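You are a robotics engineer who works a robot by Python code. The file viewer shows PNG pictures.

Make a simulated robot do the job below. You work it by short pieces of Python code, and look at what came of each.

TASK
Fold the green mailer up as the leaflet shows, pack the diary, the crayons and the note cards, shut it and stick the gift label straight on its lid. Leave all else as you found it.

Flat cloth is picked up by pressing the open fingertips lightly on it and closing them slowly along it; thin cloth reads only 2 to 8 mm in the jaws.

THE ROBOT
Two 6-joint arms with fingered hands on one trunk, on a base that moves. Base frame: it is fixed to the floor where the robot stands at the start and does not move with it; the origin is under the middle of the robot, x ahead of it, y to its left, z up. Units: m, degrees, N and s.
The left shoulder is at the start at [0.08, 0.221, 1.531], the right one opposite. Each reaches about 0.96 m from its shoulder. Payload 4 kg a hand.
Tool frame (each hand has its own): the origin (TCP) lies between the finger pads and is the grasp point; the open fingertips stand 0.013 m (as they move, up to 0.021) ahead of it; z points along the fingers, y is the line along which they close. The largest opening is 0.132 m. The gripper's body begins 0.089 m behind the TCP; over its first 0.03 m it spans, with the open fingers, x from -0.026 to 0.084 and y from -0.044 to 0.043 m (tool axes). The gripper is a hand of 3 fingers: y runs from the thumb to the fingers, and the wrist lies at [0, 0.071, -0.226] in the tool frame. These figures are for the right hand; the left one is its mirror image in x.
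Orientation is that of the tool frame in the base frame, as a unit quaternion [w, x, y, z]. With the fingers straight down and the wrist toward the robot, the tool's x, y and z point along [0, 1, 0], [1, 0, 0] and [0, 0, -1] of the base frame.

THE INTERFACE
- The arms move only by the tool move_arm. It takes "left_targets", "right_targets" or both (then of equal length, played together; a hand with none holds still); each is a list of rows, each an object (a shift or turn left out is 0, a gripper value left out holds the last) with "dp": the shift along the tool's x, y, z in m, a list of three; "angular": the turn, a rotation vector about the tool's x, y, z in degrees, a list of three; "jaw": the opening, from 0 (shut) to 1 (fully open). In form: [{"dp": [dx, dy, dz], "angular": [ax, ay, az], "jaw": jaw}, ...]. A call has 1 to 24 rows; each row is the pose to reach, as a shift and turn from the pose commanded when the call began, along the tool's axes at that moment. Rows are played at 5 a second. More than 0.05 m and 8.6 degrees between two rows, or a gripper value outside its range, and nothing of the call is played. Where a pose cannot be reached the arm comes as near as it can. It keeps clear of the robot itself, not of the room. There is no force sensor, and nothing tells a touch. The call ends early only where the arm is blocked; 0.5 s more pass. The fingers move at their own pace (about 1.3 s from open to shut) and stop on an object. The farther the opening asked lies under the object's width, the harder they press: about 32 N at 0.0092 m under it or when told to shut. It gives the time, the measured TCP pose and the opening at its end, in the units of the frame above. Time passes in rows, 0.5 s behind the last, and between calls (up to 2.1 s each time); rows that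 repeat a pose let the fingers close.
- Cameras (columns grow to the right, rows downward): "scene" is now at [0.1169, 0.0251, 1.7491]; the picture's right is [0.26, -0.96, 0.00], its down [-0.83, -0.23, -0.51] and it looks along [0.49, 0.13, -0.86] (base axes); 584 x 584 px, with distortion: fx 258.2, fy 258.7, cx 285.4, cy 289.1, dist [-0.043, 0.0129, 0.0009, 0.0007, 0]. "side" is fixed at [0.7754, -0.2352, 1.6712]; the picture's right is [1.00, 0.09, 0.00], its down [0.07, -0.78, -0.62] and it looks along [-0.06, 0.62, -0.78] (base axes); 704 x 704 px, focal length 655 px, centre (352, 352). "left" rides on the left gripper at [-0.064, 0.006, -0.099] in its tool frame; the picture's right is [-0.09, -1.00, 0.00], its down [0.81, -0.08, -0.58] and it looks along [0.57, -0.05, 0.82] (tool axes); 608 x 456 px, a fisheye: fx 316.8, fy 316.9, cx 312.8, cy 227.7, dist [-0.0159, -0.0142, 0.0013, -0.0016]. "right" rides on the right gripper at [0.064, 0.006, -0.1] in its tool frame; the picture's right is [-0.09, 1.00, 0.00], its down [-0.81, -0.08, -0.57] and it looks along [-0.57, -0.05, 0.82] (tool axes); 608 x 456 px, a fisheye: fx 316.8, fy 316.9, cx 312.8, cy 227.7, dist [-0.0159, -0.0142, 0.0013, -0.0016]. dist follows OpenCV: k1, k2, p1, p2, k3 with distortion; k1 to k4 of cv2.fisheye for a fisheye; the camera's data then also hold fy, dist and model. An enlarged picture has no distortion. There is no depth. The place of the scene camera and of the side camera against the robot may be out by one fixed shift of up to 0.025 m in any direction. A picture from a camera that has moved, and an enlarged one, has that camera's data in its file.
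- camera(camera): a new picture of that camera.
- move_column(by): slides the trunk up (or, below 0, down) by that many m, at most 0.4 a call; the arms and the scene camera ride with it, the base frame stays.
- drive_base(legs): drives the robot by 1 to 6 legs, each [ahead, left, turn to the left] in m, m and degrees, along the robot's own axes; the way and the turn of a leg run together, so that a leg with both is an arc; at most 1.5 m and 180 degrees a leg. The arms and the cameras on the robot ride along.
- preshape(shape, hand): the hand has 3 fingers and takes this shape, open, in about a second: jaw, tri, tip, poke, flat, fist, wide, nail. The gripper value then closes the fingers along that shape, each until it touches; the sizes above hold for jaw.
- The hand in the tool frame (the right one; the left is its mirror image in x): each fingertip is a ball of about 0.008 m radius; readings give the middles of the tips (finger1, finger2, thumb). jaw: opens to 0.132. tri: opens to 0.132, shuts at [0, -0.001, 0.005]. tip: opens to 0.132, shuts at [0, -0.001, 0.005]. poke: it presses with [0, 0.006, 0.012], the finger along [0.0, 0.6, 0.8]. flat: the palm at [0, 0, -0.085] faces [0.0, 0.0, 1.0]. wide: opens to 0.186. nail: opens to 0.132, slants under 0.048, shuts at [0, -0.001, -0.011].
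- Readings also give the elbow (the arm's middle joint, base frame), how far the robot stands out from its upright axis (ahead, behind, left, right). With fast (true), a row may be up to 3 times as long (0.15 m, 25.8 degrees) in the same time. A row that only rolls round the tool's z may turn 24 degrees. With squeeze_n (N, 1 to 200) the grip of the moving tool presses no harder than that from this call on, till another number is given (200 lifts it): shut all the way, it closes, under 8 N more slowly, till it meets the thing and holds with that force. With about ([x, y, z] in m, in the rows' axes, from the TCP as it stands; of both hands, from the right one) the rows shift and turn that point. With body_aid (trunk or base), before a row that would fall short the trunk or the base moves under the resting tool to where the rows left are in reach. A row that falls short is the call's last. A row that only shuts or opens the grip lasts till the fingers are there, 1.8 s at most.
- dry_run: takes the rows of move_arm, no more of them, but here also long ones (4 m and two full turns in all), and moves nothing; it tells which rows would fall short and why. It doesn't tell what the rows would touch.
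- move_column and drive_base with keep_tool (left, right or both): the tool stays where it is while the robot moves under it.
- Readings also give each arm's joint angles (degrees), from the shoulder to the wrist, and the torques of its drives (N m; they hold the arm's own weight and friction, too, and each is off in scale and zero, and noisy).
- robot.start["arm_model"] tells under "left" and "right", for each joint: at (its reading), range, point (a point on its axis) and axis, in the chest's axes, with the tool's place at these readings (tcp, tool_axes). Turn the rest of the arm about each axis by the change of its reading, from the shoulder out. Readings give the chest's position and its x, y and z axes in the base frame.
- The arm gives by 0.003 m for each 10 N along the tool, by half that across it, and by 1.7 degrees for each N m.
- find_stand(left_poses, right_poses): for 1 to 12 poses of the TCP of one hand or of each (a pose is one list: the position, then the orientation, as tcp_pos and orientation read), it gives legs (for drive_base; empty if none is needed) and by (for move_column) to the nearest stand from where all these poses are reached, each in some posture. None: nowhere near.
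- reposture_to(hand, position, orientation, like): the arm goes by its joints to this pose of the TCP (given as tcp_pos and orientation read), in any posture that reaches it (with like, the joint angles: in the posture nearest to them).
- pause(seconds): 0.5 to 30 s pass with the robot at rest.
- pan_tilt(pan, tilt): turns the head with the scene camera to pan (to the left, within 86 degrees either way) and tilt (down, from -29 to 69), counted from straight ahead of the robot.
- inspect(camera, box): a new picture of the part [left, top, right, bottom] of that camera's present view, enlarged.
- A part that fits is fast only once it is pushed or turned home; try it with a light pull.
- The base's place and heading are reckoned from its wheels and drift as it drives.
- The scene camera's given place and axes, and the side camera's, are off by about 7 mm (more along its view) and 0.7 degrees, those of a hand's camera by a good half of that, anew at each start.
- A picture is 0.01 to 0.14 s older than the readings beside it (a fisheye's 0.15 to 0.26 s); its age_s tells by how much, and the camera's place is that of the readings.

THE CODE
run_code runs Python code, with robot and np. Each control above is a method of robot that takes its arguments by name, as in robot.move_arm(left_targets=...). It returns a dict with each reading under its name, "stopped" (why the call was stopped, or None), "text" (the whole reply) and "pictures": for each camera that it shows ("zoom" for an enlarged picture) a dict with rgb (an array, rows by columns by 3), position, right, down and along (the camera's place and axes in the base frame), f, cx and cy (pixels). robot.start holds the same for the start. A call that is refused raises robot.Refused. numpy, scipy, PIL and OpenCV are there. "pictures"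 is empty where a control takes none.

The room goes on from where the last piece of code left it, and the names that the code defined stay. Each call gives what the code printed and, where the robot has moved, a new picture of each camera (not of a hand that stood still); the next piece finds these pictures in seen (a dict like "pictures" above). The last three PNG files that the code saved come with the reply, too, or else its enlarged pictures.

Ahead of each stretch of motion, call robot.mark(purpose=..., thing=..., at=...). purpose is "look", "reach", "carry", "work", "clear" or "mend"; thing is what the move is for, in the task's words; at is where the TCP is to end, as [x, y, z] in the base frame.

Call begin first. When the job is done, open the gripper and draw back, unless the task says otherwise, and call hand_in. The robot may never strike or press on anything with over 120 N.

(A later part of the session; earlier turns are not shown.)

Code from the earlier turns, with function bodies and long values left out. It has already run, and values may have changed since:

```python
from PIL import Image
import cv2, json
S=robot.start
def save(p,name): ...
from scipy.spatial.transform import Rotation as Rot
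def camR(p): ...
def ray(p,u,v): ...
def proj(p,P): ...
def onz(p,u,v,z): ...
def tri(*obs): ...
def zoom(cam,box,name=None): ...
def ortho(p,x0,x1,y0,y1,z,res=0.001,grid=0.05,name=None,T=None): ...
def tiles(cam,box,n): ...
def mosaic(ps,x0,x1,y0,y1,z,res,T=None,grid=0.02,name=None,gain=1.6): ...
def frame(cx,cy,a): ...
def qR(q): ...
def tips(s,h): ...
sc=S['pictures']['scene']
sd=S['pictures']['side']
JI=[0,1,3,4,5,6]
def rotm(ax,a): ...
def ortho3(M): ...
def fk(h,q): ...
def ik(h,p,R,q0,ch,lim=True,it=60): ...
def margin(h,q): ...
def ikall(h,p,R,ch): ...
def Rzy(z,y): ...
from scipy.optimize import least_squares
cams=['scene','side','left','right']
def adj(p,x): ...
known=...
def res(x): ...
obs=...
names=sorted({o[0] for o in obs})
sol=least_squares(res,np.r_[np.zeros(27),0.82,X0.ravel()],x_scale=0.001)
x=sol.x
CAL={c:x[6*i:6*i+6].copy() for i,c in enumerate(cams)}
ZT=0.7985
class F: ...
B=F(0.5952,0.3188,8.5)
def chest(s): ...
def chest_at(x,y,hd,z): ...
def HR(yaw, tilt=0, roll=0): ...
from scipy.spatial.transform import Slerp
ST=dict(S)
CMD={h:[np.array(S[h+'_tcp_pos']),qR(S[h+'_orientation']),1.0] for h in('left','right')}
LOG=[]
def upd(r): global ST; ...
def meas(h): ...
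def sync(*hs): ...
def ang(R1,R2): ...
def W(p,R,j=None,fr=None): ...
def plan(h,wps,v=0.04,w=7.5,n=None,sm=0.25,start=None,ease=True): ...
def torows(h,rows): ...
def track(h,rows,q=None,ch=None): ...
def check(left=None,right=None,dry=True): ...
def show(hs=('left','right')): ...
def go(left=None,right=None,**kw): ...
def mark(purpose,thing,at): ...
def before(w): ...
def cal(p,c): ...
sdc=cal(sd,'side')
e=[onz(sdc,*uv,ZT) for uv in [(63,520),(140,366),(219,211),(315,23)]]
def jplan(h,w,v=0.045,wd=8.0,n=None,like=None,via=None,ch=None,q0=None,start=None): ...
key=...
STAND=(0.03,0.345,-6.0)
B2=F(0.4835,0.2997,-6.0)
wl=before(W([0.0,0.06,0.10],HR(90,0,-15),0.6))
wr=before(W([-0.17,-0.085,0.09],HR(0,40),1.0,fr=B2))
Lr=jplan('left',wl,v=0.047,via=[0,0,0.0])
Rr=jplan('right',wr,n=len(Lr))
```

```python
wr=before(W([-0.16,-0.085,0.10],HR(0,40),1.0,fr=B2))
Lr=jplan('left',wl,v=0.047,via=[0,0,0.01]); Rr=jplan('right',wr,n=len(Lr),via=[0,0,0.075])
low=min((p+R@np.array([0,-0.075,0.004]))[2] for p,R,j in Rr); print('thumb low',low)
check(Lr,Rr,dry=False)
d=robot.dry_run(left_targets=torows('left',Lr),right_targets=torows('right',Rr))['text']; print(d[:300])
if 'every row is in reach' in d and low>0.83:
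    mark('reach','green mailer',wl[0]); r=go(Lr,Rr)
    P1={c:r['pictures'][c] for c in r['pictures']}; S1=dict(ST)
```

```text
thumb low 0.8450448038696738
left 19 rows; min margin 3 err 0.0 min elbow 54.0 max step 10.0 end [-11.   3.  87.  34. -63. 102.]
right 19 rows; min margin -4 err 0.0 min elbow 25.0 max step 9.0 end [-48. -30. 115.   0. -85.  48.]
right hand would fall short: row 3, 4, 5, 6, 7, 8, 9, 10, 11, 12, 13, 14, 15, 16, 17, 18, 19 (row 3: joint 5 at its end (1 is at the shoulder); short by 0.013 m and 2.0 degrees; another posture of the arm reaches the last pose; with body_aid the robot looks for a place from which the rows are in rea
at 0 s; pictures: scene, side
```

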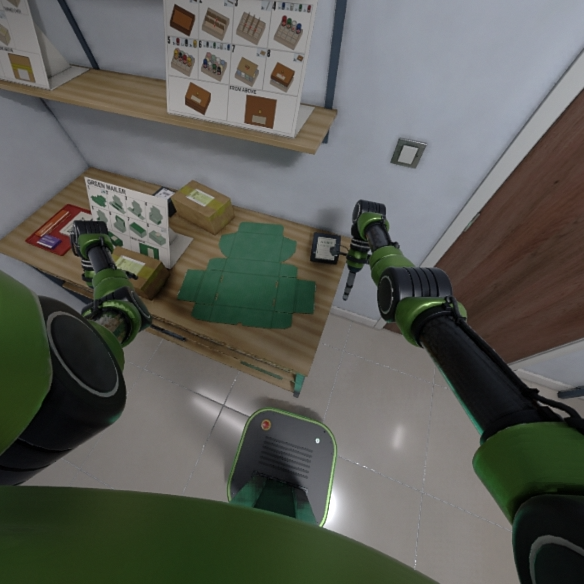

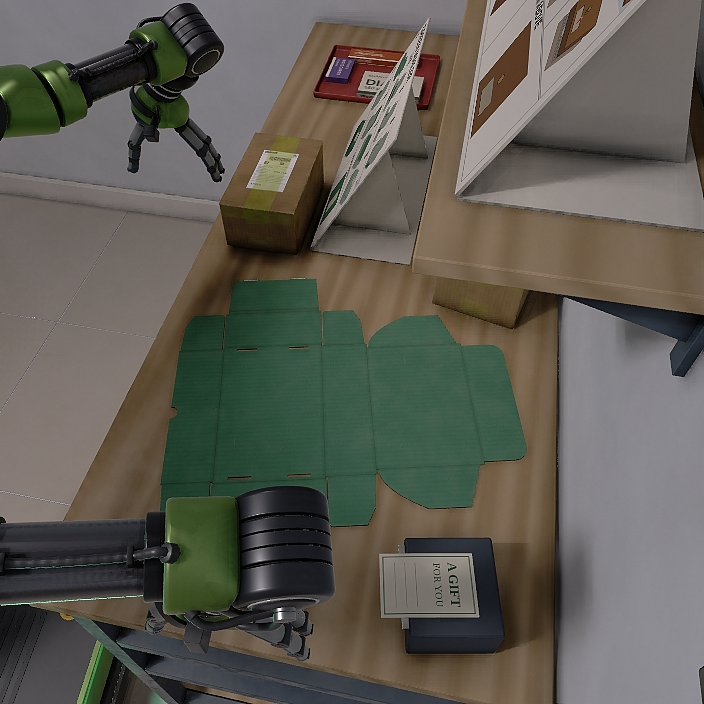

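```python
Rr=plan('right',[[[0.63,-0.066,0.965],HR(0,14),None],[[0.52,-0.072,0.925],HR(0,36),None],wr],n=len(Lr))
check(Lr,Rr,dry=False)
d=robot.dry_run(left_targets=torows('left',Lr),right_targets=torows('right',Rr))['text']; print(d[:300])
if 'every row is in reach' in d:
    mark('reach','green mailer',wl[0]); r=go(Lr,Rr)
    P1={c:r['pictures'][c] for c in r['pictures']}; S1=dict(ST)
```

```text
left 19 rows; min margin 3 err 0.0 min elbow 54.0 max step 10.0 end [-11.   3.  87.  34. -63. 102.]
right 19 rows; min margin -3 err 0.0 min elbow 26.0 max step 11.0 end [-48. -30. 115.   0. -85.  48.]
right hand would fall short: row 3, 4, 5, 6, 7, 8, 9, 10, 11, 12, 13, 14, 15, 16, 17, 18, 19 (row 3: joint 5 at its end (1 is at the shoulder); short by 0.005 m and 4.0 degrees; another posture of the arm reaches the last pose; with body_aid the robot looks for a place from which the rows are in rea
at 0 s; pictures: scene, side
```

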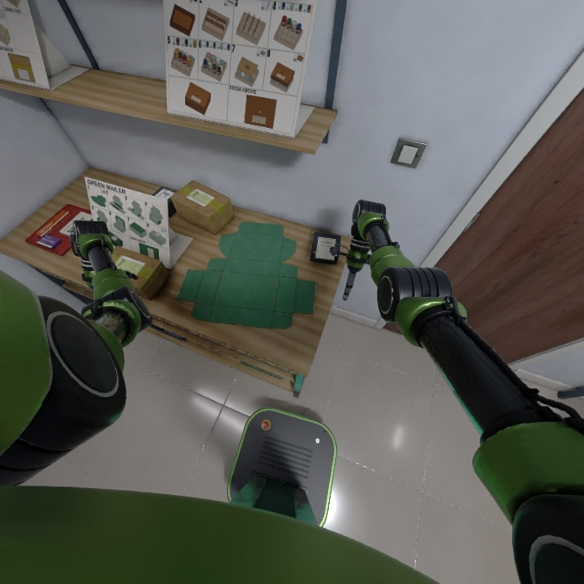

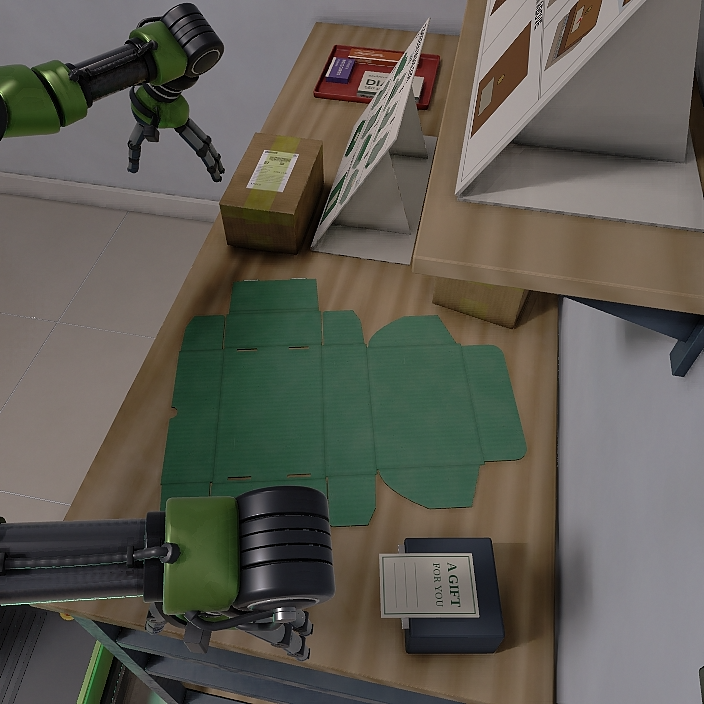

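```python
R0=jplan('right',wr,n=len(Lr))
zf=wr[0][2]
Rr=[[np.array([p[0],p[1],zf+np.logaddexp(0,(p[2]-zf)/0.01)*0.01-0.0069*(i/(len(R0)-1))**2]),R,j] for i,(p,R,j) in enumerate(R0)]; Rr[-1]=R0[-1]
print(np.array([r[0] for r in Rr]).round(3)[::2])
check(Lr,Rr,dry=False)
d=robot.dry_run(left_targets=torows('left',Lr),right_targets=torows('right',Rr))['text']; print(d[:300])
if 'every row is in reach' in d:
    mark('reach','green mailer',wl[0]); r=go(Lr,Rr)
    P1={c:r['pictures'][c] for c in r['pictures']}; S1=dict(ST)
```

```text
[[ 0.636 -0.063  0.984]
 [ 0.626 -0.054  0.964]
 [ 0.603 -0.038  0.927]
 [ 0.559 -0.021  0.899]
 [ 0.501 -0.014  0.897]
 [ 0.437 -0.02   0.896]
 [ 0.374 -0.04   0.895]
 [ 0.327 -0.063  0.895]
 [ 0.303 -0.078  0.897]
 [ 0.296 -0.083  0.898]]
left 19 rows; min margin 3 err 0.0 min elbow 54.0 max step 10.0 end [-11.   3.  87.  34. -63. 102.]
right 19 rows; min margin 0 err 0.0 min elbow 24.0 max step 10.0 end [-48. -30. 115.   0. -85.  48.]
every row is in reach
left fingertips at the last pose, as now bent (base frame): [[0.543, 0.165, 0.898], [0.52, 0.159, 0.892], [0.569, 0.018, 0.896]]
right fingertips at the last pose, as now bent (base frame): [[0.353, -0.073, 0.942], [0.353, -0.097, 0.942], [0.238, -0.084, 0.847]]
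left B [ -80.4 -218.9  101.3] err(mm,B) [-1.9 -0.4  1.3] ang 0.26 open 0.0797 q [-11.   3.  86.  34. -63. 101.] tq [1.6 9.7 9.4 0.5 0.3 0.1]
   tips B [[-71.8, -170.8, 99.8], [-95.3, -172.5, 93.8], [-74.2, -267.6, 97.1]]
right B [-359.4 -355.1  100.1] err(mm,B) [-3.9 -2.3  0.1] ang 0.36 open 0.1318 q [-49. -30. 115.   0. -84.  49.] tq [-0.9 -1.7  8.6 -0.4  0.2  0. ]
   tips B [[-298.5, -353.0, 143.7], [-301.9, -376.2, 143.7], [-413.2, -346.4, 49.7]]
at 5 s; pictures: scene, right, left, side
```

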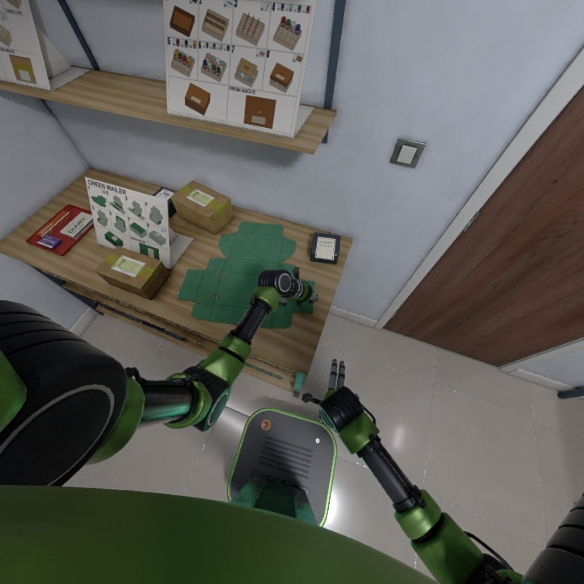

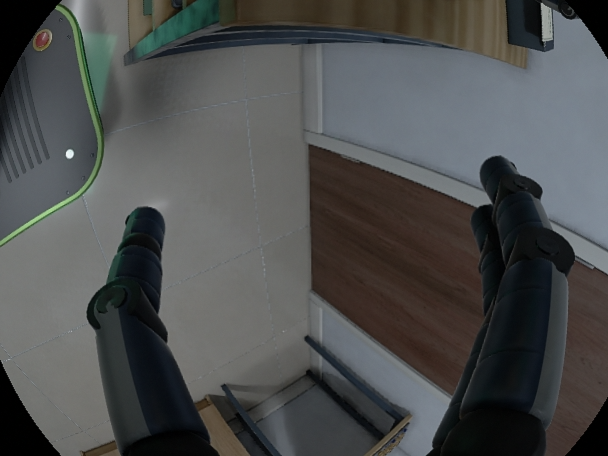

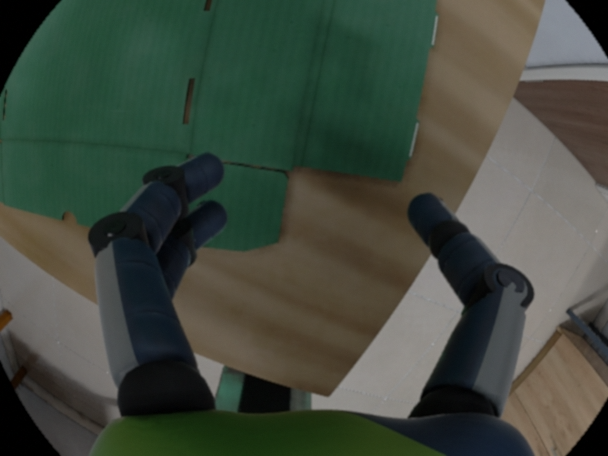

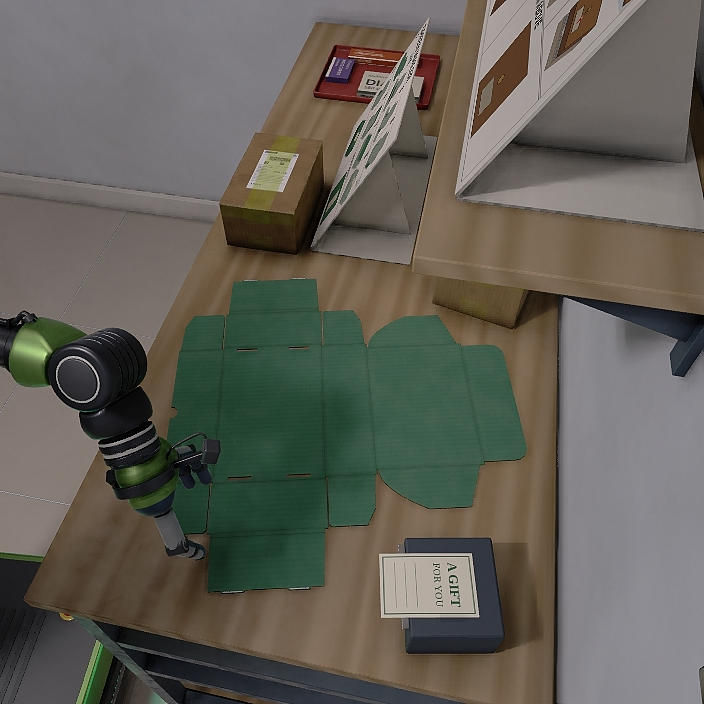

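```python
c1=zoom('side',[150,420,330,600]); c2=zoom('scene',[270,260,330,320]); c3=zoom('left',[150,0,450,260])
zoom('scene',[88,200,172,275],'z1.png'); tray_sc=zoom('scene',[22,195,98,265],'z2.png'); tray_sd=zoom('side',[300,10,460,170])
def draw(p,P,c=None,r=4,col=(255,0,0),im=None):
    q=cal(p,c) if c else p
    im=np.clip(p['rgb']*1.4,0,255).astype(np.uint8).copy() if im is None else im
    for X in np.atleast_2d(P):
        u,v=proj(q,X)[0]; rr=r if r>=1 else r*q['f']/((X-q['position'])@q['along'])
        if abs(u)<5000 and abs(v)<5000: cv2.circle(im,(int(u*8),int(v*8)),int(rr*8),col,1,cv2.LINE_AA,3)
    return im
def hcat(ims,name,h=None):
    h=h or max(i.shape[0] for i in ims)
    Image.fromarray(np.hstack([cv2.resize(i,(int(i.shape[1]*h/i.shape[0]),h),interpolation=cv2.INTER_AREA) if i.shape[0]!=h else i for i in ims])).save(name)
Pn=dict(zip(names,sol.x[28:].reshape(-1,3)))
pts=np.array([Pn[k] for k in ['slot_RF','slot_RB','Rin_f','RFear','Rout_f']])
hcat([draw(p,tips(ST,'left'),c,0.008,im=draw(p,pts,c,3,(255,255,0))) for p,c in((c1,'side'),(c2,'scene'),(c3,'left'))],'z3.png',h=608)
```

```text
at 5 s; pictures: z1.png, z2.png, z3.png
```

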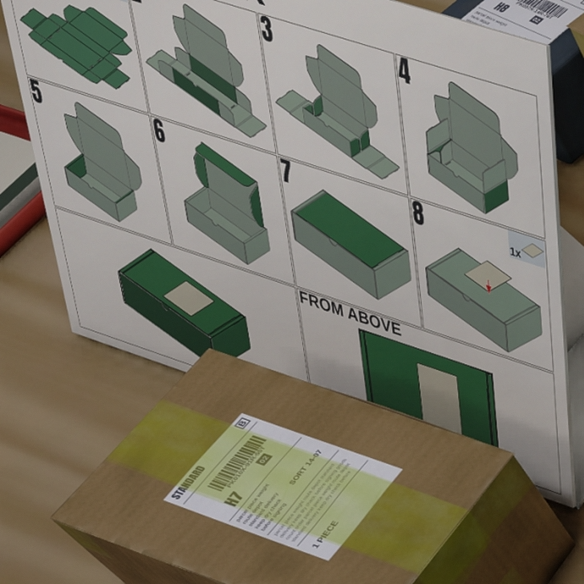

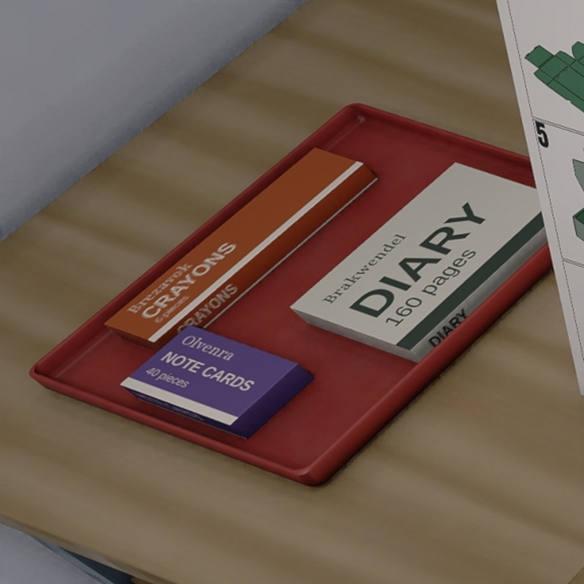

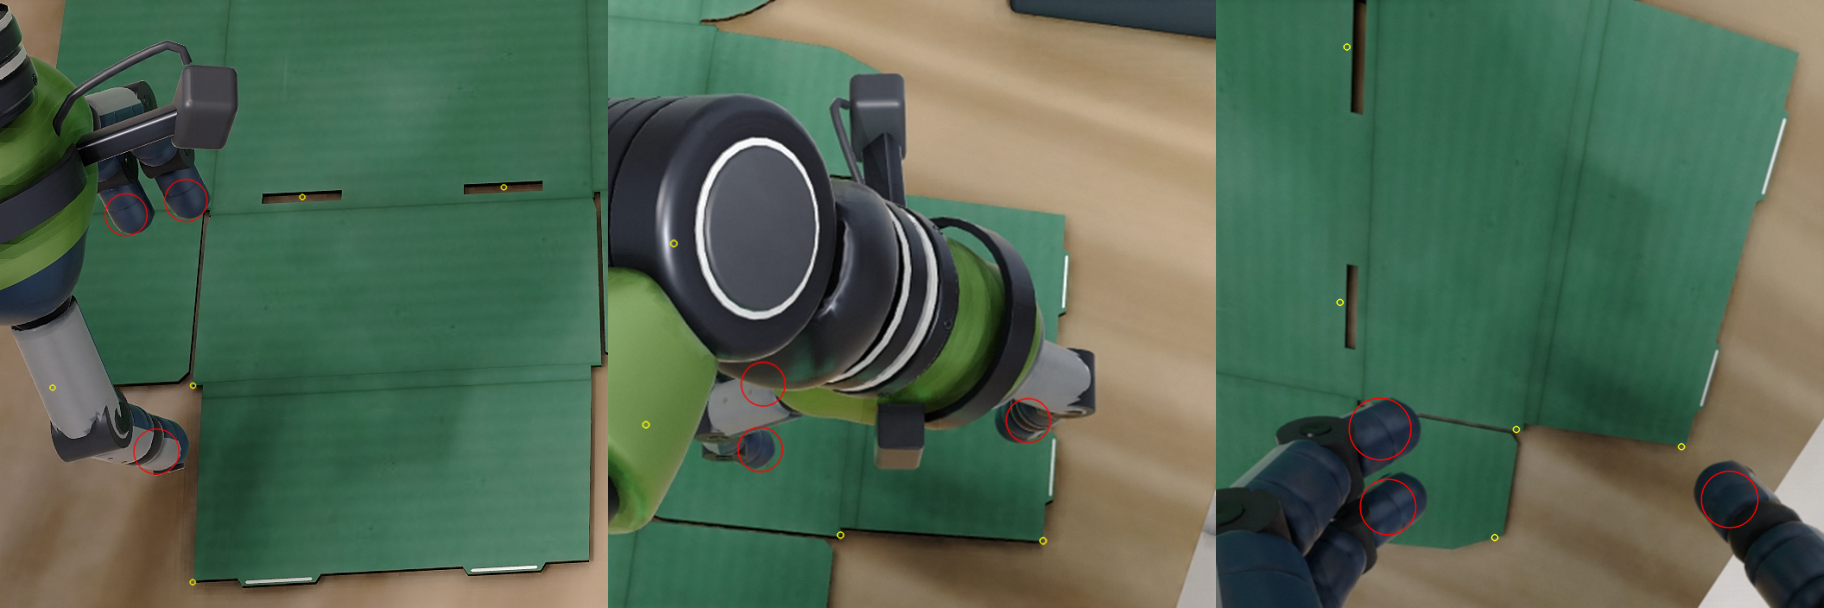

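```python
a=704/608; b=584/608
obs+=[('Rin_f','side',c1,196*a,580*a),('Rin_b','side',c1,589*a,560*a),('Rout_f','side',c1,194*a,385*a),('slot_RF','side',c1,302*a,196*a),('slot_RB','side',c1,503*a,187*a),
('slot_RF','left',c3,1352-1216,307),('Rin_f','left',c3,1688-1216,444),('Rin_b','left',c3,1798-1216,52),('RFear','left',c3,1504-1216,536),
('Rin_b','scene',c2,(1065-608)*b,215*b),('Rin_f','scene',c2,(1043-608)*b,541*b)]
tl=tips(ST,'left')
known+=[('side',c1,tl[0],190*a,203*a),('side',c1,tl[1],131*a,217*a),('side',c1,tl[2],165*a,453*a),('left',c3,tl[0],1388-1216,428),('left',c3,tl[1],1397-1216,503),('left',c3,tl[2],1724-1216,491),('scene',c2,tl[2],(1022-608)*b,419*b),('scene',c2,tl[1],(759-608)*b,449*b)]
names=sorted({o[0] for o in obs})
X0=np.array([tri(*[(cal(o[2],o[1]),o[3],o[4]) for o in obs if o[0]==n])[0] for n in names])
sol=least_squares(res,np.r_[x[:28],X0.ravel()],x_scale=0.001)
x=sol.x; print(sol.cost,'shift',x[24:27].round(4),'zt',x[27])
for i,c in enumerate(cams): print(c,(x[6*i:6*i+3]*1000).round(1),np.degrees(x[6*i+3:6*i+6]).round(2))
Pn=dict(zip(names,sol.x[28:].reshape(-1,3)))
print(np.abs(res(x)[2*len(obs)-22:2*len(obs)+2*len(known)]).round(1))
CAL={c:x[6*i:6*i+6].copy() for i,c in enumerate(cams)}
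print(np.mean([Pn[k] for k in Pn if k.startswith('slot')],0),Pn['tabcorner'])
CAL0={k:v.copy() for k,v in CAL.items()}
th=np.radians(STAND[2]); 
mark('reach','green mailer',B.P([0,0.06,0.10]))
# arc leg: way and turn run together
def leg(dx,dy,dth):
    t=np.radians(dth)
    if abs(t)<1e-6: return [dx,dy,0]
    A=np.array([[np.sin(t),-(1-np.cos(t))],[1-np.cos(t),np.sin(t)]])/t
    return [*map(float,np.linalg.solve(A,[dx,dy])),float(dth)]
lg=leg(0.028,0.345,-5.9); print(lg)
r=upd(robot.drive_base(legs=[lg])); print(r['stopped'],r['robot x, y, heading']); sync(); show()
```

```text
26.18331279335459 shift [-0.0035 -0.0026 -0.0102] zt 0.8035252821886121
scene [ 3.2 10.3 13.3] [-0.11  0.03  0.14]
side [-4.2  6.1  5.4] [-0.28  0.07 -0.26]
left [-1.6  3.4 -8.2] [ 0.06 -0.32  0.44]
right [-1.8 -0.7  3.5] [-0.28 -0.03 -0.12]
[0.3 0.6 0.1 0.3 0.3 0.  0.  0.9 0.1 0.  1.1 0.2 0.8 0.5 0.7 0.  0.8 0.1
 0.4 0.6 0.  0.7 0.3 0.6 0.5 0.  0.2 1.  0.4 0.8 0.5 0.8 1.2 0.8 0.8 0.
 0.4 0.1 1.1 0.6 0.1 0.7 0.8 0.5]
[0.59552724 0.31629531 0.80362243] [ 0.32473421 -0.00456468  0.79763648]
[0.010212165121863844, 0.3461367307654484, -5.9]
None [0.0284, 0.3472, -6.0]
left B [ -3.8  63.2 100.8] err(mm,B) [0. 0. 0.] ang 0.0 open 0.0797 q [-11.   3.  86.  34. -63. 101.] tq [ 3.  10.   9.1  0.5  0.2  0.1]
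   tips B [[9.6, 110.2, 99.4], [-14.0, 110.9, 93.4], [-2.4, 14.1, 96.5]]
right B [-294.1  -41.6   98.7] err(mm,B) [0. 0. 0.] ang 0.0 open 0.1318 q [-49. -30. 115.   0. -84.  49.] tq [-0.6 -0.6  8.1 -0.4  0.2 -0.1]
   tips B [[-233.3, -45.8, 142.4], [-239.0, -68.5, 142.3], [-346.6, -27.5, 48.2]]
at 8 s; pictures: scene, right, left, side
```

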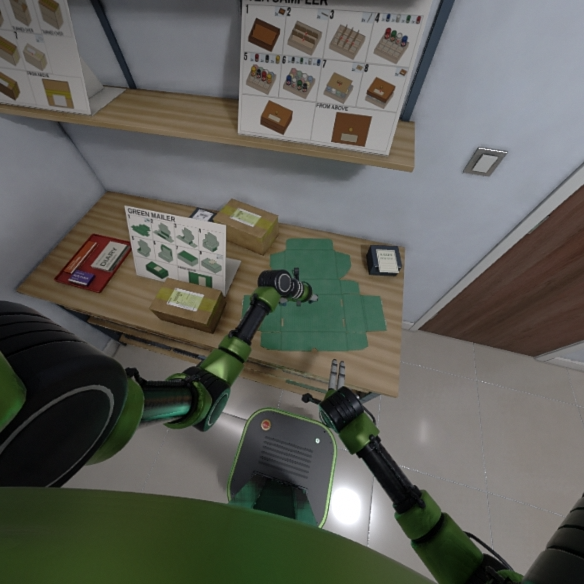

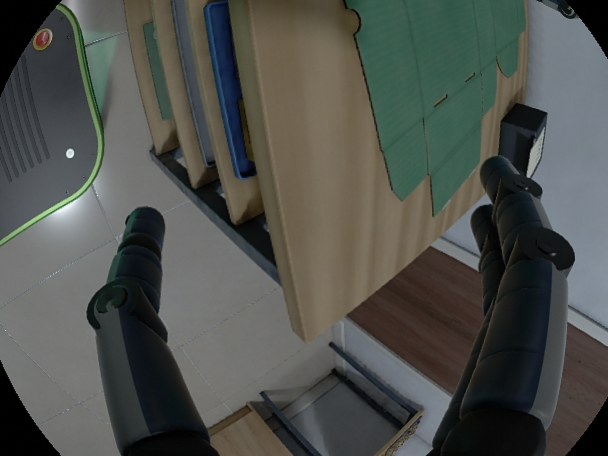

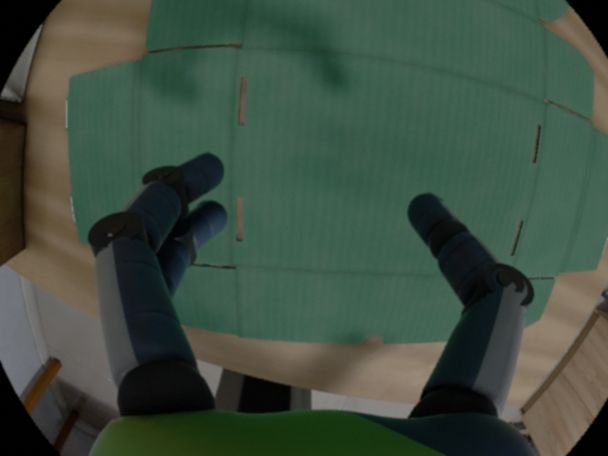

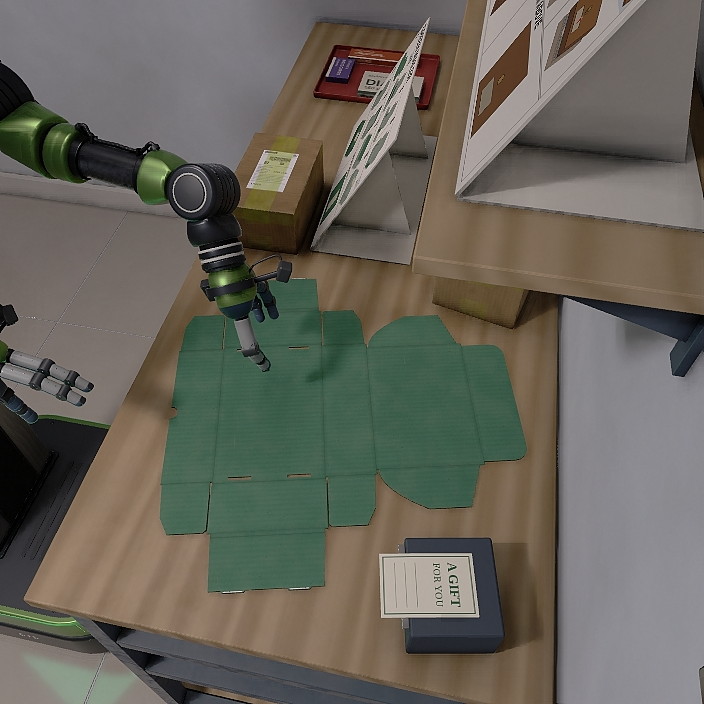

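```python
TH=0.0025
A0=dict(front=0,back=0,lid=0,tuck=0,**{k+s:0 for k in('earF','earB','side','top','inner','wing') for s in 'LR'})
def T4(p,ax,a):
    M=np.eye(4); R=rotm(ax,np.radians(a)); p=np.array(p,float); M[:3,:3]=R; M[:3,3]=p-R@p; return M
def boxmodel(A):
    A={**A0,**A}; out={}; I=np.eye(4); T={}
    def add(n,M,poly):
        P=np.c_[np.array(poly,float),np.zeros(len(poly)),np.ones(len(poly))]; out[n]=(P@M.T)[:,:3]/1000+[0,0,TH]; T[n]=M
    add('base',I,[(-81.5,-126),(81.5,-126),(81.5,126),(-81.5,126)])
    Mf=T4((-81.5,0,0),(0,1,0),A['front']); add('front',Mf,[(-81.5,-123),(-81.5,123),(-157,123),(-157,11),(-149,8),(-146,0),(-149,-8),(-157,-11),(-157,-123)])
    Mb=T4((81.5,0,0),(0,-1,0),A['back']); add('back',Mb,[(81.5,-123),(81.5,123),(157,123),(157,-123)])
    Ml=Mb@T4((157,0,0),(0,-1,0),A['lid']); add('lid',Ml,[(157,-115.2),(157,115.2),(316.5,115.2),(316.5,-115.2)])
    Mt=Ml@T4((316.5,0,0),(0,-1,0),A['tuck']); add('tuck',Mt,[(316.5,-110.3),(364,-110.3),(379.5,-104),(386,-88),(386,88),(379.5,104),(364,110.3),(316.5,110.3)])
    for s,g in(('L',1),('R',-1)):
        m=lambda poly:[(u,g*v) for u,v in poly]
        ear=[(84.5,123),(84.5,196),(88,200.5),(139,200.5),(151,176),(155,123)]
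        add('earB'+s,Mb@T4((0,g*123,0),(g,0,0),A['earB'+s]),m(ear))
        add('earF'+s,Mf@T4((0,g*123,0),(g,0,0),A['earF'+s]),m([(-u,v) for u,v in ear]))
        add('wing'+s,Ml@T4((0,g*115.2,0),(g,0,0),A['wing'+s]),m([(158.5,115.2),(160,127),(166,138),(176,150),(198,167),(227,181),(287,181),(310,115.2)]))
        M1=T4((0,g*126,0),(g,0,0),A['side'+s]); add('side'+s,M1,m([(-82.5,126),(-82.5,201.5),(82.5,201.5),(82.5,126)]))
        M2=M1@T4((0,g*201.5,0),(g,0,0),A['top'+s]); add('top'+s,M2,m([(-79.5,201.5),(-79.3,208.3),(79.3,208.3),(79.5,201.5)]))
        M3=M2@T4((0,g*208.3,0),(g,0,0),A['inner'+s]); add('inner'+s,M3,m([(-79.3,208.3),(-76,281.3),(-58,281.3),(-56,283.7),(-29,283.7),(-27,281.3),(27,281.3),(29,283.7),(56,283.7),(58,281.3),(76,281.3),(79.3,208.3)]))
        for k,e in((1,1),(2,-1)): add('slot%s%d'%(s,k),I,m([(e*26.5,117.5),(e*59.5,117.5),(e*59.5,121.5),(e*26.5,121.5)]))
    boxmodel.T=T
    return out
def overlay(p,c,A,fr=None,im=None,col=(255,60,60),only=None,gain=1.4):
    fr=fr or B; q=cal(p,c); im=np.clip(p['rgb']*gain,0,255).astype(np.uint8).copy() if im is None else im
    for n,P in boxmodel(A).items():
        if only and not any(n.startswith(o) for o in only): continue
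        P=fr.P(P)
        for a,b in zip(P,np.roll(P,-1,0)):
            k=max(2,int(np.linalg.norm(a-b)/0.006)); X=np.linspace(a,b,k); X=X[(X-q['position'])@q['along']>0.01]
            if len(X):
                for u,v in proj(q,X):
                    if 0<=u<im.shape[1] and 0<=v<im.shape[0]: cv2.circle(im,(int(u*8),int(v*8)),7,col,-1,cv2.LINE_AA,3)
    return im
ZT=0.801
B=F(0.5955,0.3163,8.5)
zs2=zoom('scene',[235,225,395,385]); zd2=zoom('side',[150,230,540,620]); l2=robot.camera(camera='left')['pictures']['left']; r2=zoom('right',[330,0,560,230])
hcat([overlay(zs2,'scene',{}),overlay(zd2,'side',{})],'z1.png',h=704); hcat([overlay(l2,'left',{}),overlay(r2,'right',{})],'z2.png',h=608)
```

```text
at 8 s; pictures: z1.png, z2.png
```

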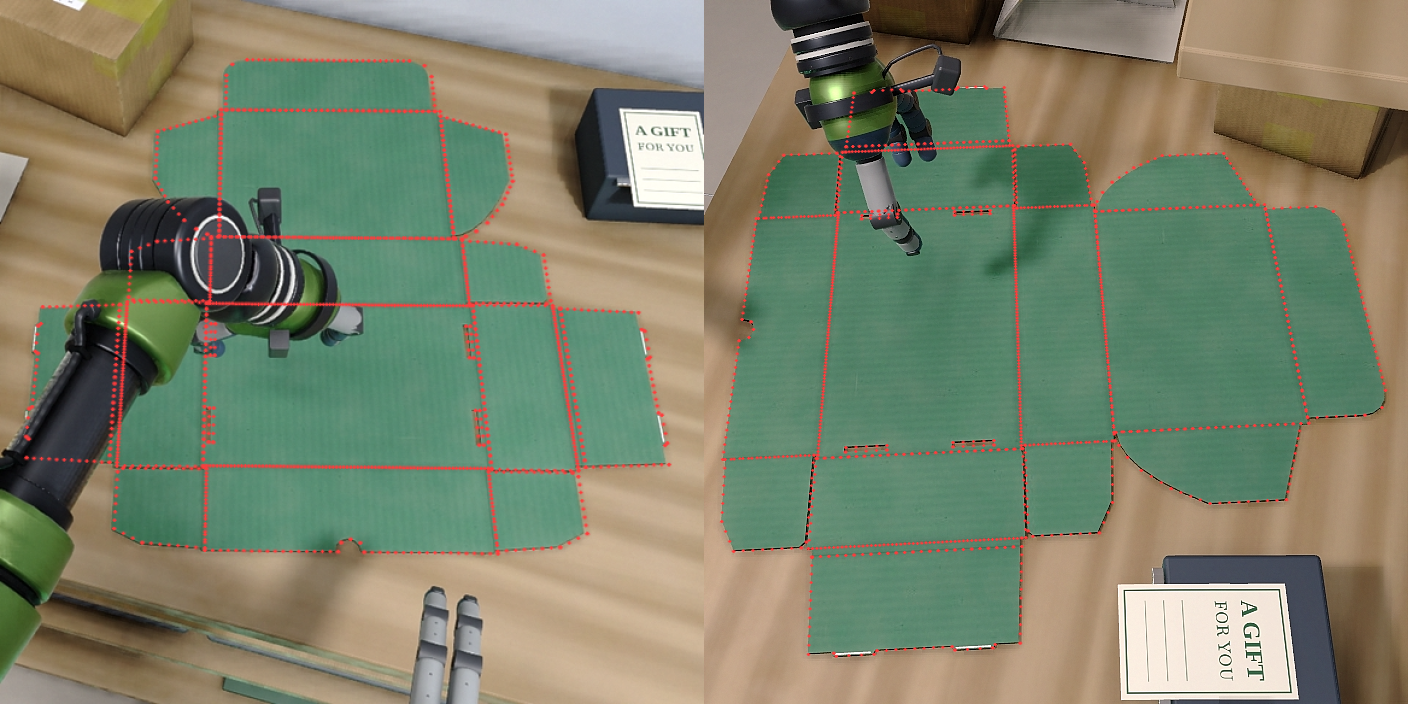

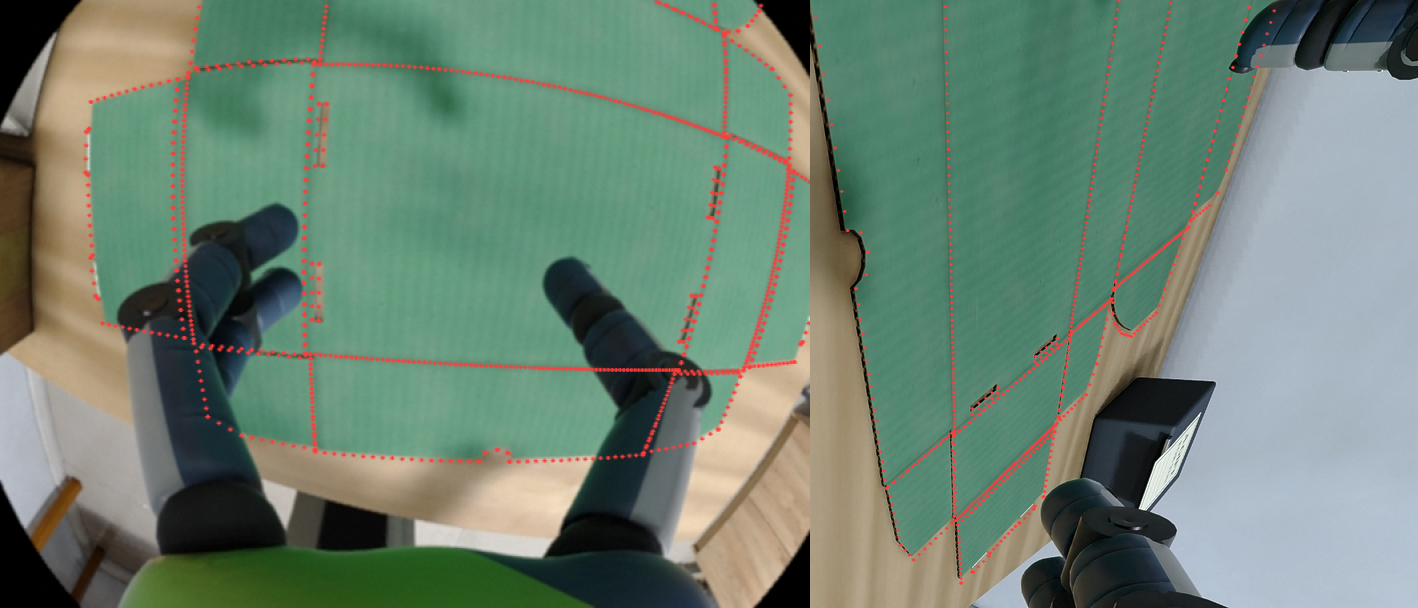

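```python
RH=HR(90,0,-15); RH=rotm([1,0,0],np.radians(1.8))@RH
print((np.array(ST['left_fingertips'])@RH.T*1000).round(1))
Lr=plan('left',[W([0.0,0.055,0.03],RH)],v=0.03); 
Lr+=[W([0.0,0.055,z],RH,0.6) for z in (0.021,0.016,0.0135)]
mark('reach','green mailer',Lr[-1][0]); r=go(Lr); print(ST['left_fingertips'])
```

```text
[[ 13.5  47.   -0.1]
 [-10.1  47.9  -6.1]
 [  1.3 -48.9  -5.6]]
left B [ 0.6 56.6 18.7] err(mm,B) [0.6 1.6 5.2] ang 0.13 open 0.079 q [-13.   8.  66.  37. -50.  94.] tq [ 1.9  8.8  4.2  0.3  0.1 -0. ]
   tips B [[14.1, 103.7, 18.6], [-10.2, 104.7, 12.0], [1.4, 8.9, 13.5]]
[[-0.0126, 0.047, 0.005], [0.0126, 0.0478, 0.0051], [0.0001, -0.0479, 0.0038]]
at 9 s; pictures: scene, left, side
```

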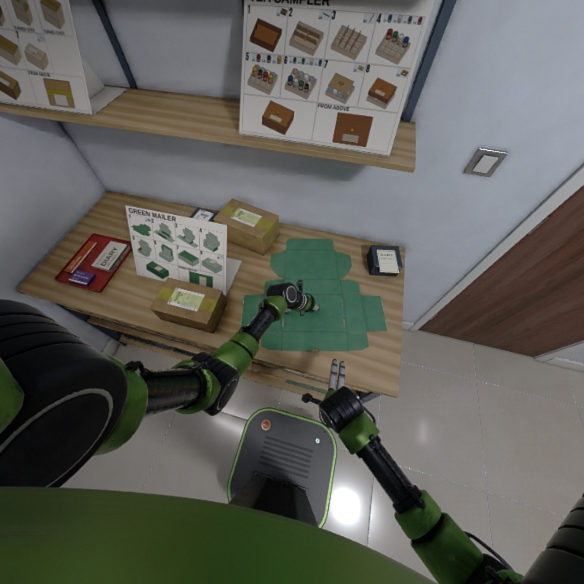

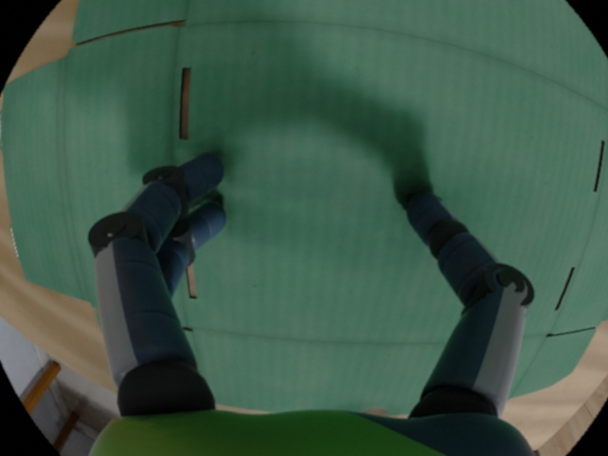

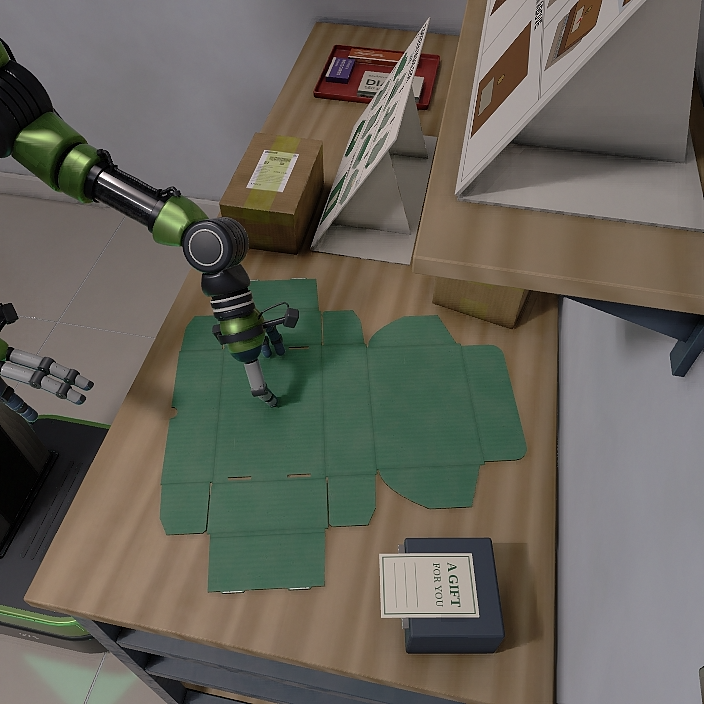

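```python
tl=tips(ST,'left')
def zat(cam,P,half):
    p=cal(robot.camera(camera=cam)['pictures'][cam],cam); u,v=proj(p,P)[0]; h,w=p['rgb'].shape[:2]
    u=np.clip(u,half,w-half); v=np.clip(v,half,h-half)
    return zoom(cam,[u-half,v-half,u+half,v+half])
a1=zat('side',tl[2],35); a2=zat('left',tl[2],60); a3=zat('left',tl[1],60)
hcat([draw(a1,tl,'side',0.008),draw(a2,tl,'left',0.008),draw(a3,tl,'left',0.008)],'z1.png',h=608)
```

```text
at 9 s; pictures: z1.png
```

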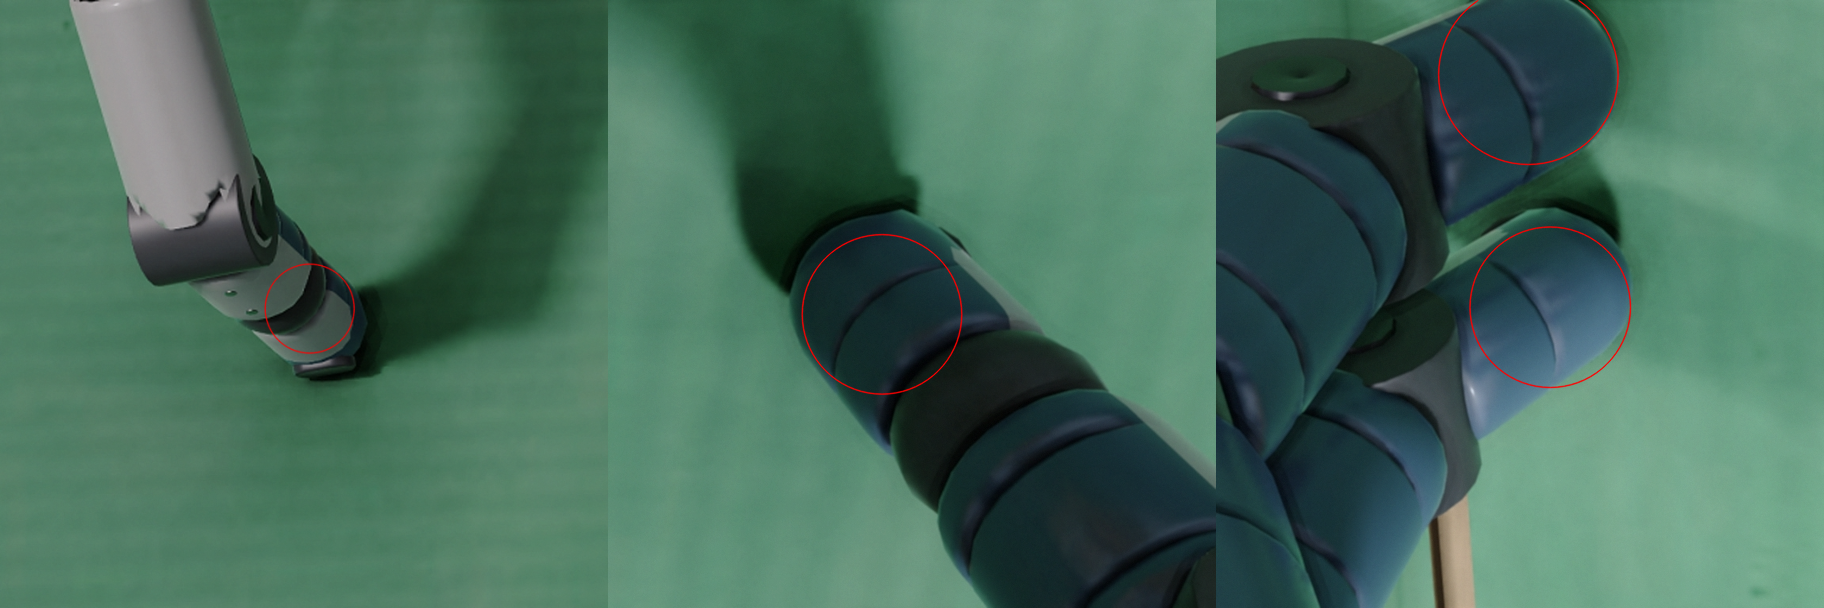

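```python
dz=0.0015; ZT=0.8025
B=F(0.5955,0.3163,8.5); B2=F(0.4835,0.2990,-6.0)
wps=[]
for t in np.linspace(0,1,9)[1:]:
    f=F(*(B.o[:2]+(B2.o[:2]-B.o[:2])*t),B.a+(B2.a-B.a)*t**1.4); wps.append(W([0,0.055,0.0142],RH,0.6,fr=f))
Lr=plan('left',wps,v=0.014,w=2.5); check(Lr,dry=False)
mark('carry','green mailer',Lr[-1][0]); B=B2; r=go(Lr)
def look(A,box_s=[225,255,385,415],box_d=[90,240,480,630],name='z1.png'):
    global ps,pd
    ps=zoom('scene',box_s); pd=zoom('side',box_d); hcat([overlay(ps,'scene',A),overlay(pd,'side',A)],name,h=704)
look({})
```

```text
left 9 rows; min margin 58 err 0.0 min elbow 67.0 max step 3.0 end [-18.  -4.  81.  39. -57.  86.]
left B [ 1.3 56.6 15.8] err(mm,B) [1.3 1.6 1.6] ang 0.51 open 0.079 q [-18.  -4.  81.  39. -57.  86.] tq [ 1.   3.6  5.   0.6 -0.7  0.5]
   tips B [[14.9, 103.6, 15.9], [-9.3, 104.7, 9.1], [2.0, 8.9, 10.5]]
at 12 s; pictures: scene, left, side, z1.png
```

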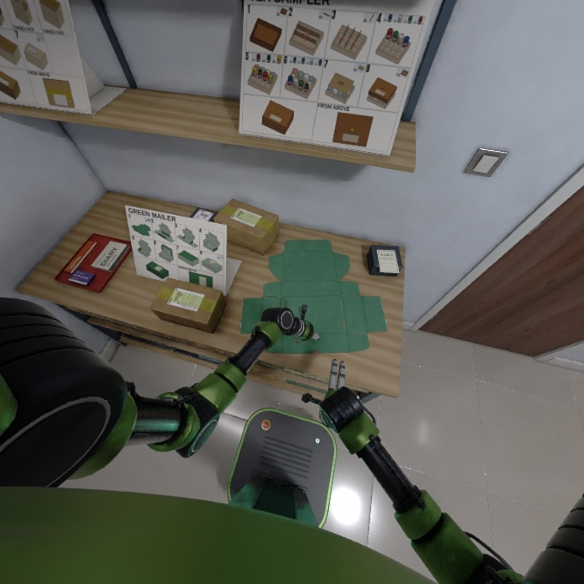

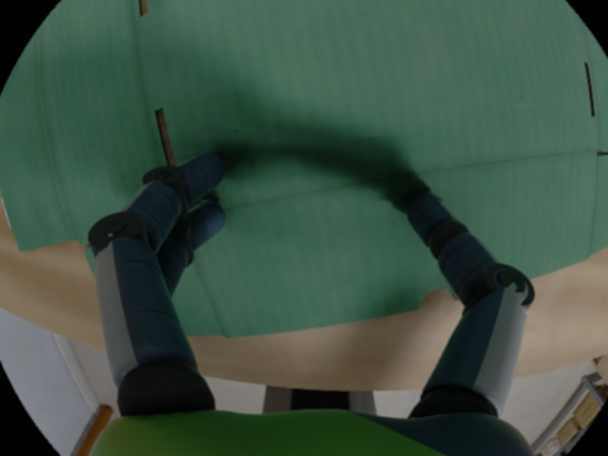

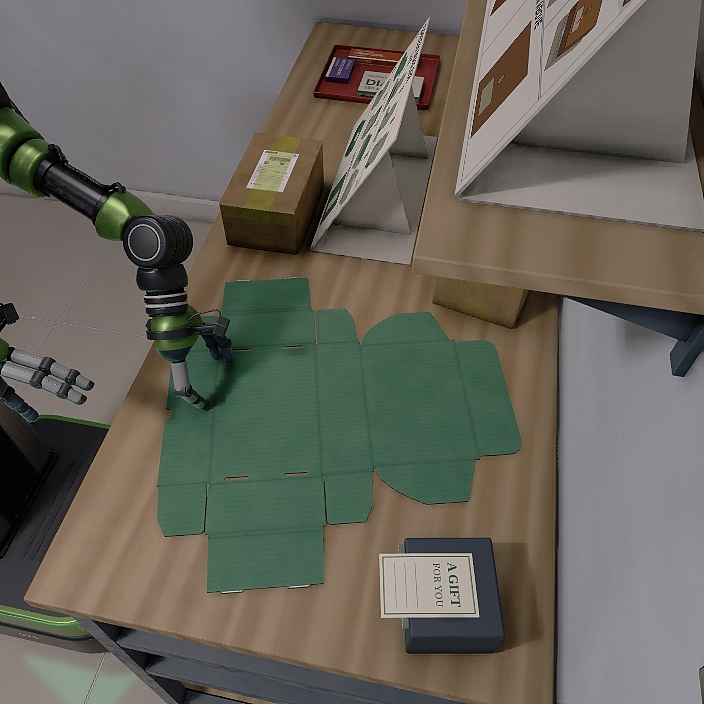

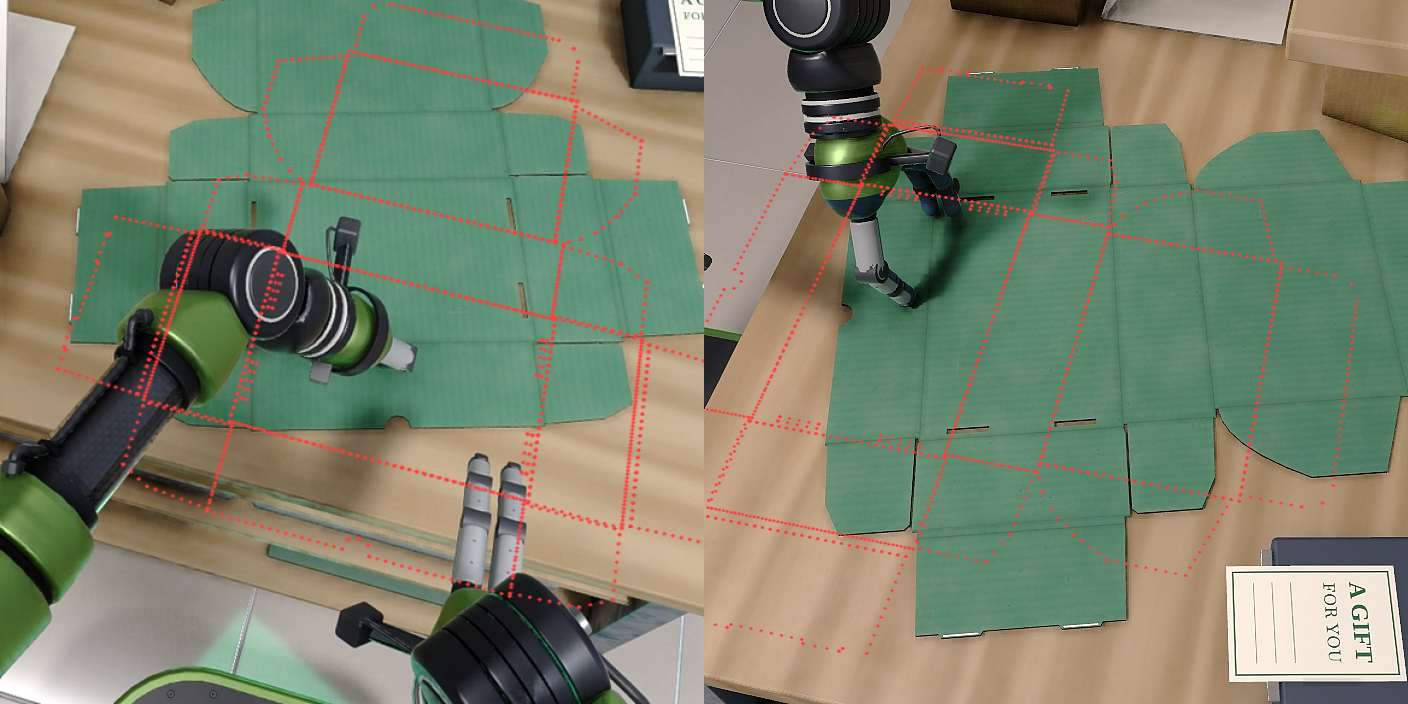

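```python
rr=robot.camera(camera='left'); print([k for k in rr.keys()][:8]); 
if 'left_tcp_pos' in rr: upd(rr); show(['left'])
from scipy import ndimage
def edgeDT(p,lo=12,hi=30):
    g=cv2.GaussianBlur(p['rgb'],(0,0),1.0); e=cv2.Canny(g,lo,hi,L2gradient=True); return ndimage.distance_transform_edt(e==0)
def samples(A,only=None,step=0.004):
    out=[]
    for n,P in boxmodel(A).items():
        if only and not any(n.startswith(o) for o in only): continue
        P0=FLAT[n]
        for a,b,a0,b0 in zip(P,np.roll(P,-1,0),P0,np.roll(P0,-1,0)):
            out.append(np.linspace(a,b,max(2,int(np.linalg.norm(a0-b0)/step))))
    return np.vstack(out)
FLAT=boxmodel({})
def autofit(pics,A,fr,free=(),pose=True,only=None,scale=(6,2.5,1.2)):
    D=[(cal(p,c),edgeDT(p)) for p,c in pics]
    def un(x): return F(*(x[:2]/1000),x[2]) if pose else fr,{**A,**{k:v for k,v in zip(free,x[3:])}}
    def f(x):
        fr2,A2=un(x); P=fr2.P(samples(A2,only)); r=[]
        for q,d in D:
            uv=proj(q,P); r.append(ndimage.map_coordinates(d,[uv[:,1],uv[:,0]],order=1,mode='constant',cval=30))
        return np.concatenate(r)
    x=np.r_[fr.o[:2]*1000,fr.a,[A.get(k,0) for k in free]].astype(float)
    for s in scale: x=least_squares(f,x,loss='cauchy',f_scale=s,diff_step=None,jac=lambda x:np.array([(f(x+e*0.15)-f(x-e*0.15))/0.3 for e in np.eye(len(x))]).T,max_nfev=30).x
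    fr2,A2=un(x); print('fit',fr2.o.round(4),round(fr2.a,2),{k:round(A2[k],1) for k in free},'inl',round((f(x)<1.5).mean(),2)); return fr2,A2
ZT=0.801
for pc in ([(ps,'scene')],[(pd,'side')],[(ps,'scene'),(pd,'side')]): B,_=autofit(pc,{},F(0.588,0.319,9.5))
```

```text
['stopped', 'text', 'taken', 'pictures']
fit [0.587  0.3198 0.801 ] 10.07 {} inl 0.43
fit [0.5874 0.3179 0.801 ] 9.77 {} inl 0.57
fit [0.5872 0.3184 0.801 ] 9.91 {} inl 0.46
at 12 s; pictures: none, as the robot has not moved
```

```python
ZT=0.8012; B=F(0.5872,0.3184,9.9); B2=F(0.4835,0.2990,-6.0)
pl=B.inv(CMD['left'][0])
RR=HR(0,0.7)
Rr=plan('right',[W([-0.03,-0.155,0.05],HR(0,6),0.8),W([0,-0.165,0.026],RR,0.8)],v=0.042)
Lr=plan('left',[W(pl+[0.012,0,0.016],B.R.T@CMD['left'][1]),W([-0.005,0.055,0.034],RH),W([0,0.055,0.027],RH)],n=len(Rr))
Lr+=[W([0,0.055,z],RH,0.6) for z in (0.019,0.0145,0.0128)]; Rr+=[W([0,-0.165,z],RR,0.8) for z in (0.018,0.0135,0.0115)]
check(Lr,Rr,dry=False)
wps=[[],[]]
for t in np.linspace(0,1,9)[1:]:
    f=F(*(B.o[:2]+(B2.o[:2]-B.o[:2])*t),B.a+(B2.a-B.a)*t**1.3); wps[0].append(W([0,0.055,0.0128],RH,0.6,fr=f)); wps[1].append(W([0,-0.165,0.0115],RR,0.8,fr=f))
Rr2=plan('right',wps[1],v=0.016,w=2.5,start=Rr[-1]); Lr2=plan('left',wps[0],n=len(Rr2),v=0.016,w=2.5,start=Lr[-1])
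print(min(margin('right',q) for q,e in track('right',Rr+Rr2)))
if min(margin('right',q) for q,e in track('right',Rr+Rr2))>2:
    mark('mend','green mailer',Rr[-1][0]); r=go(Lr,Rr)
```

```text
left 12 rows; min margin 56 err 0.0 min elbow 68.0 max step 3.0 end [-14.   7.  68.  36. -49.  96.]
right 12 rows; min margin 2 err 0.058 min elbow 4.0 max step 46.0 end [-10.  49.   4.  -3. -92.  -4.]
-35.91668624257559
at 12 s; pictures: none, as the robot has not moved
```

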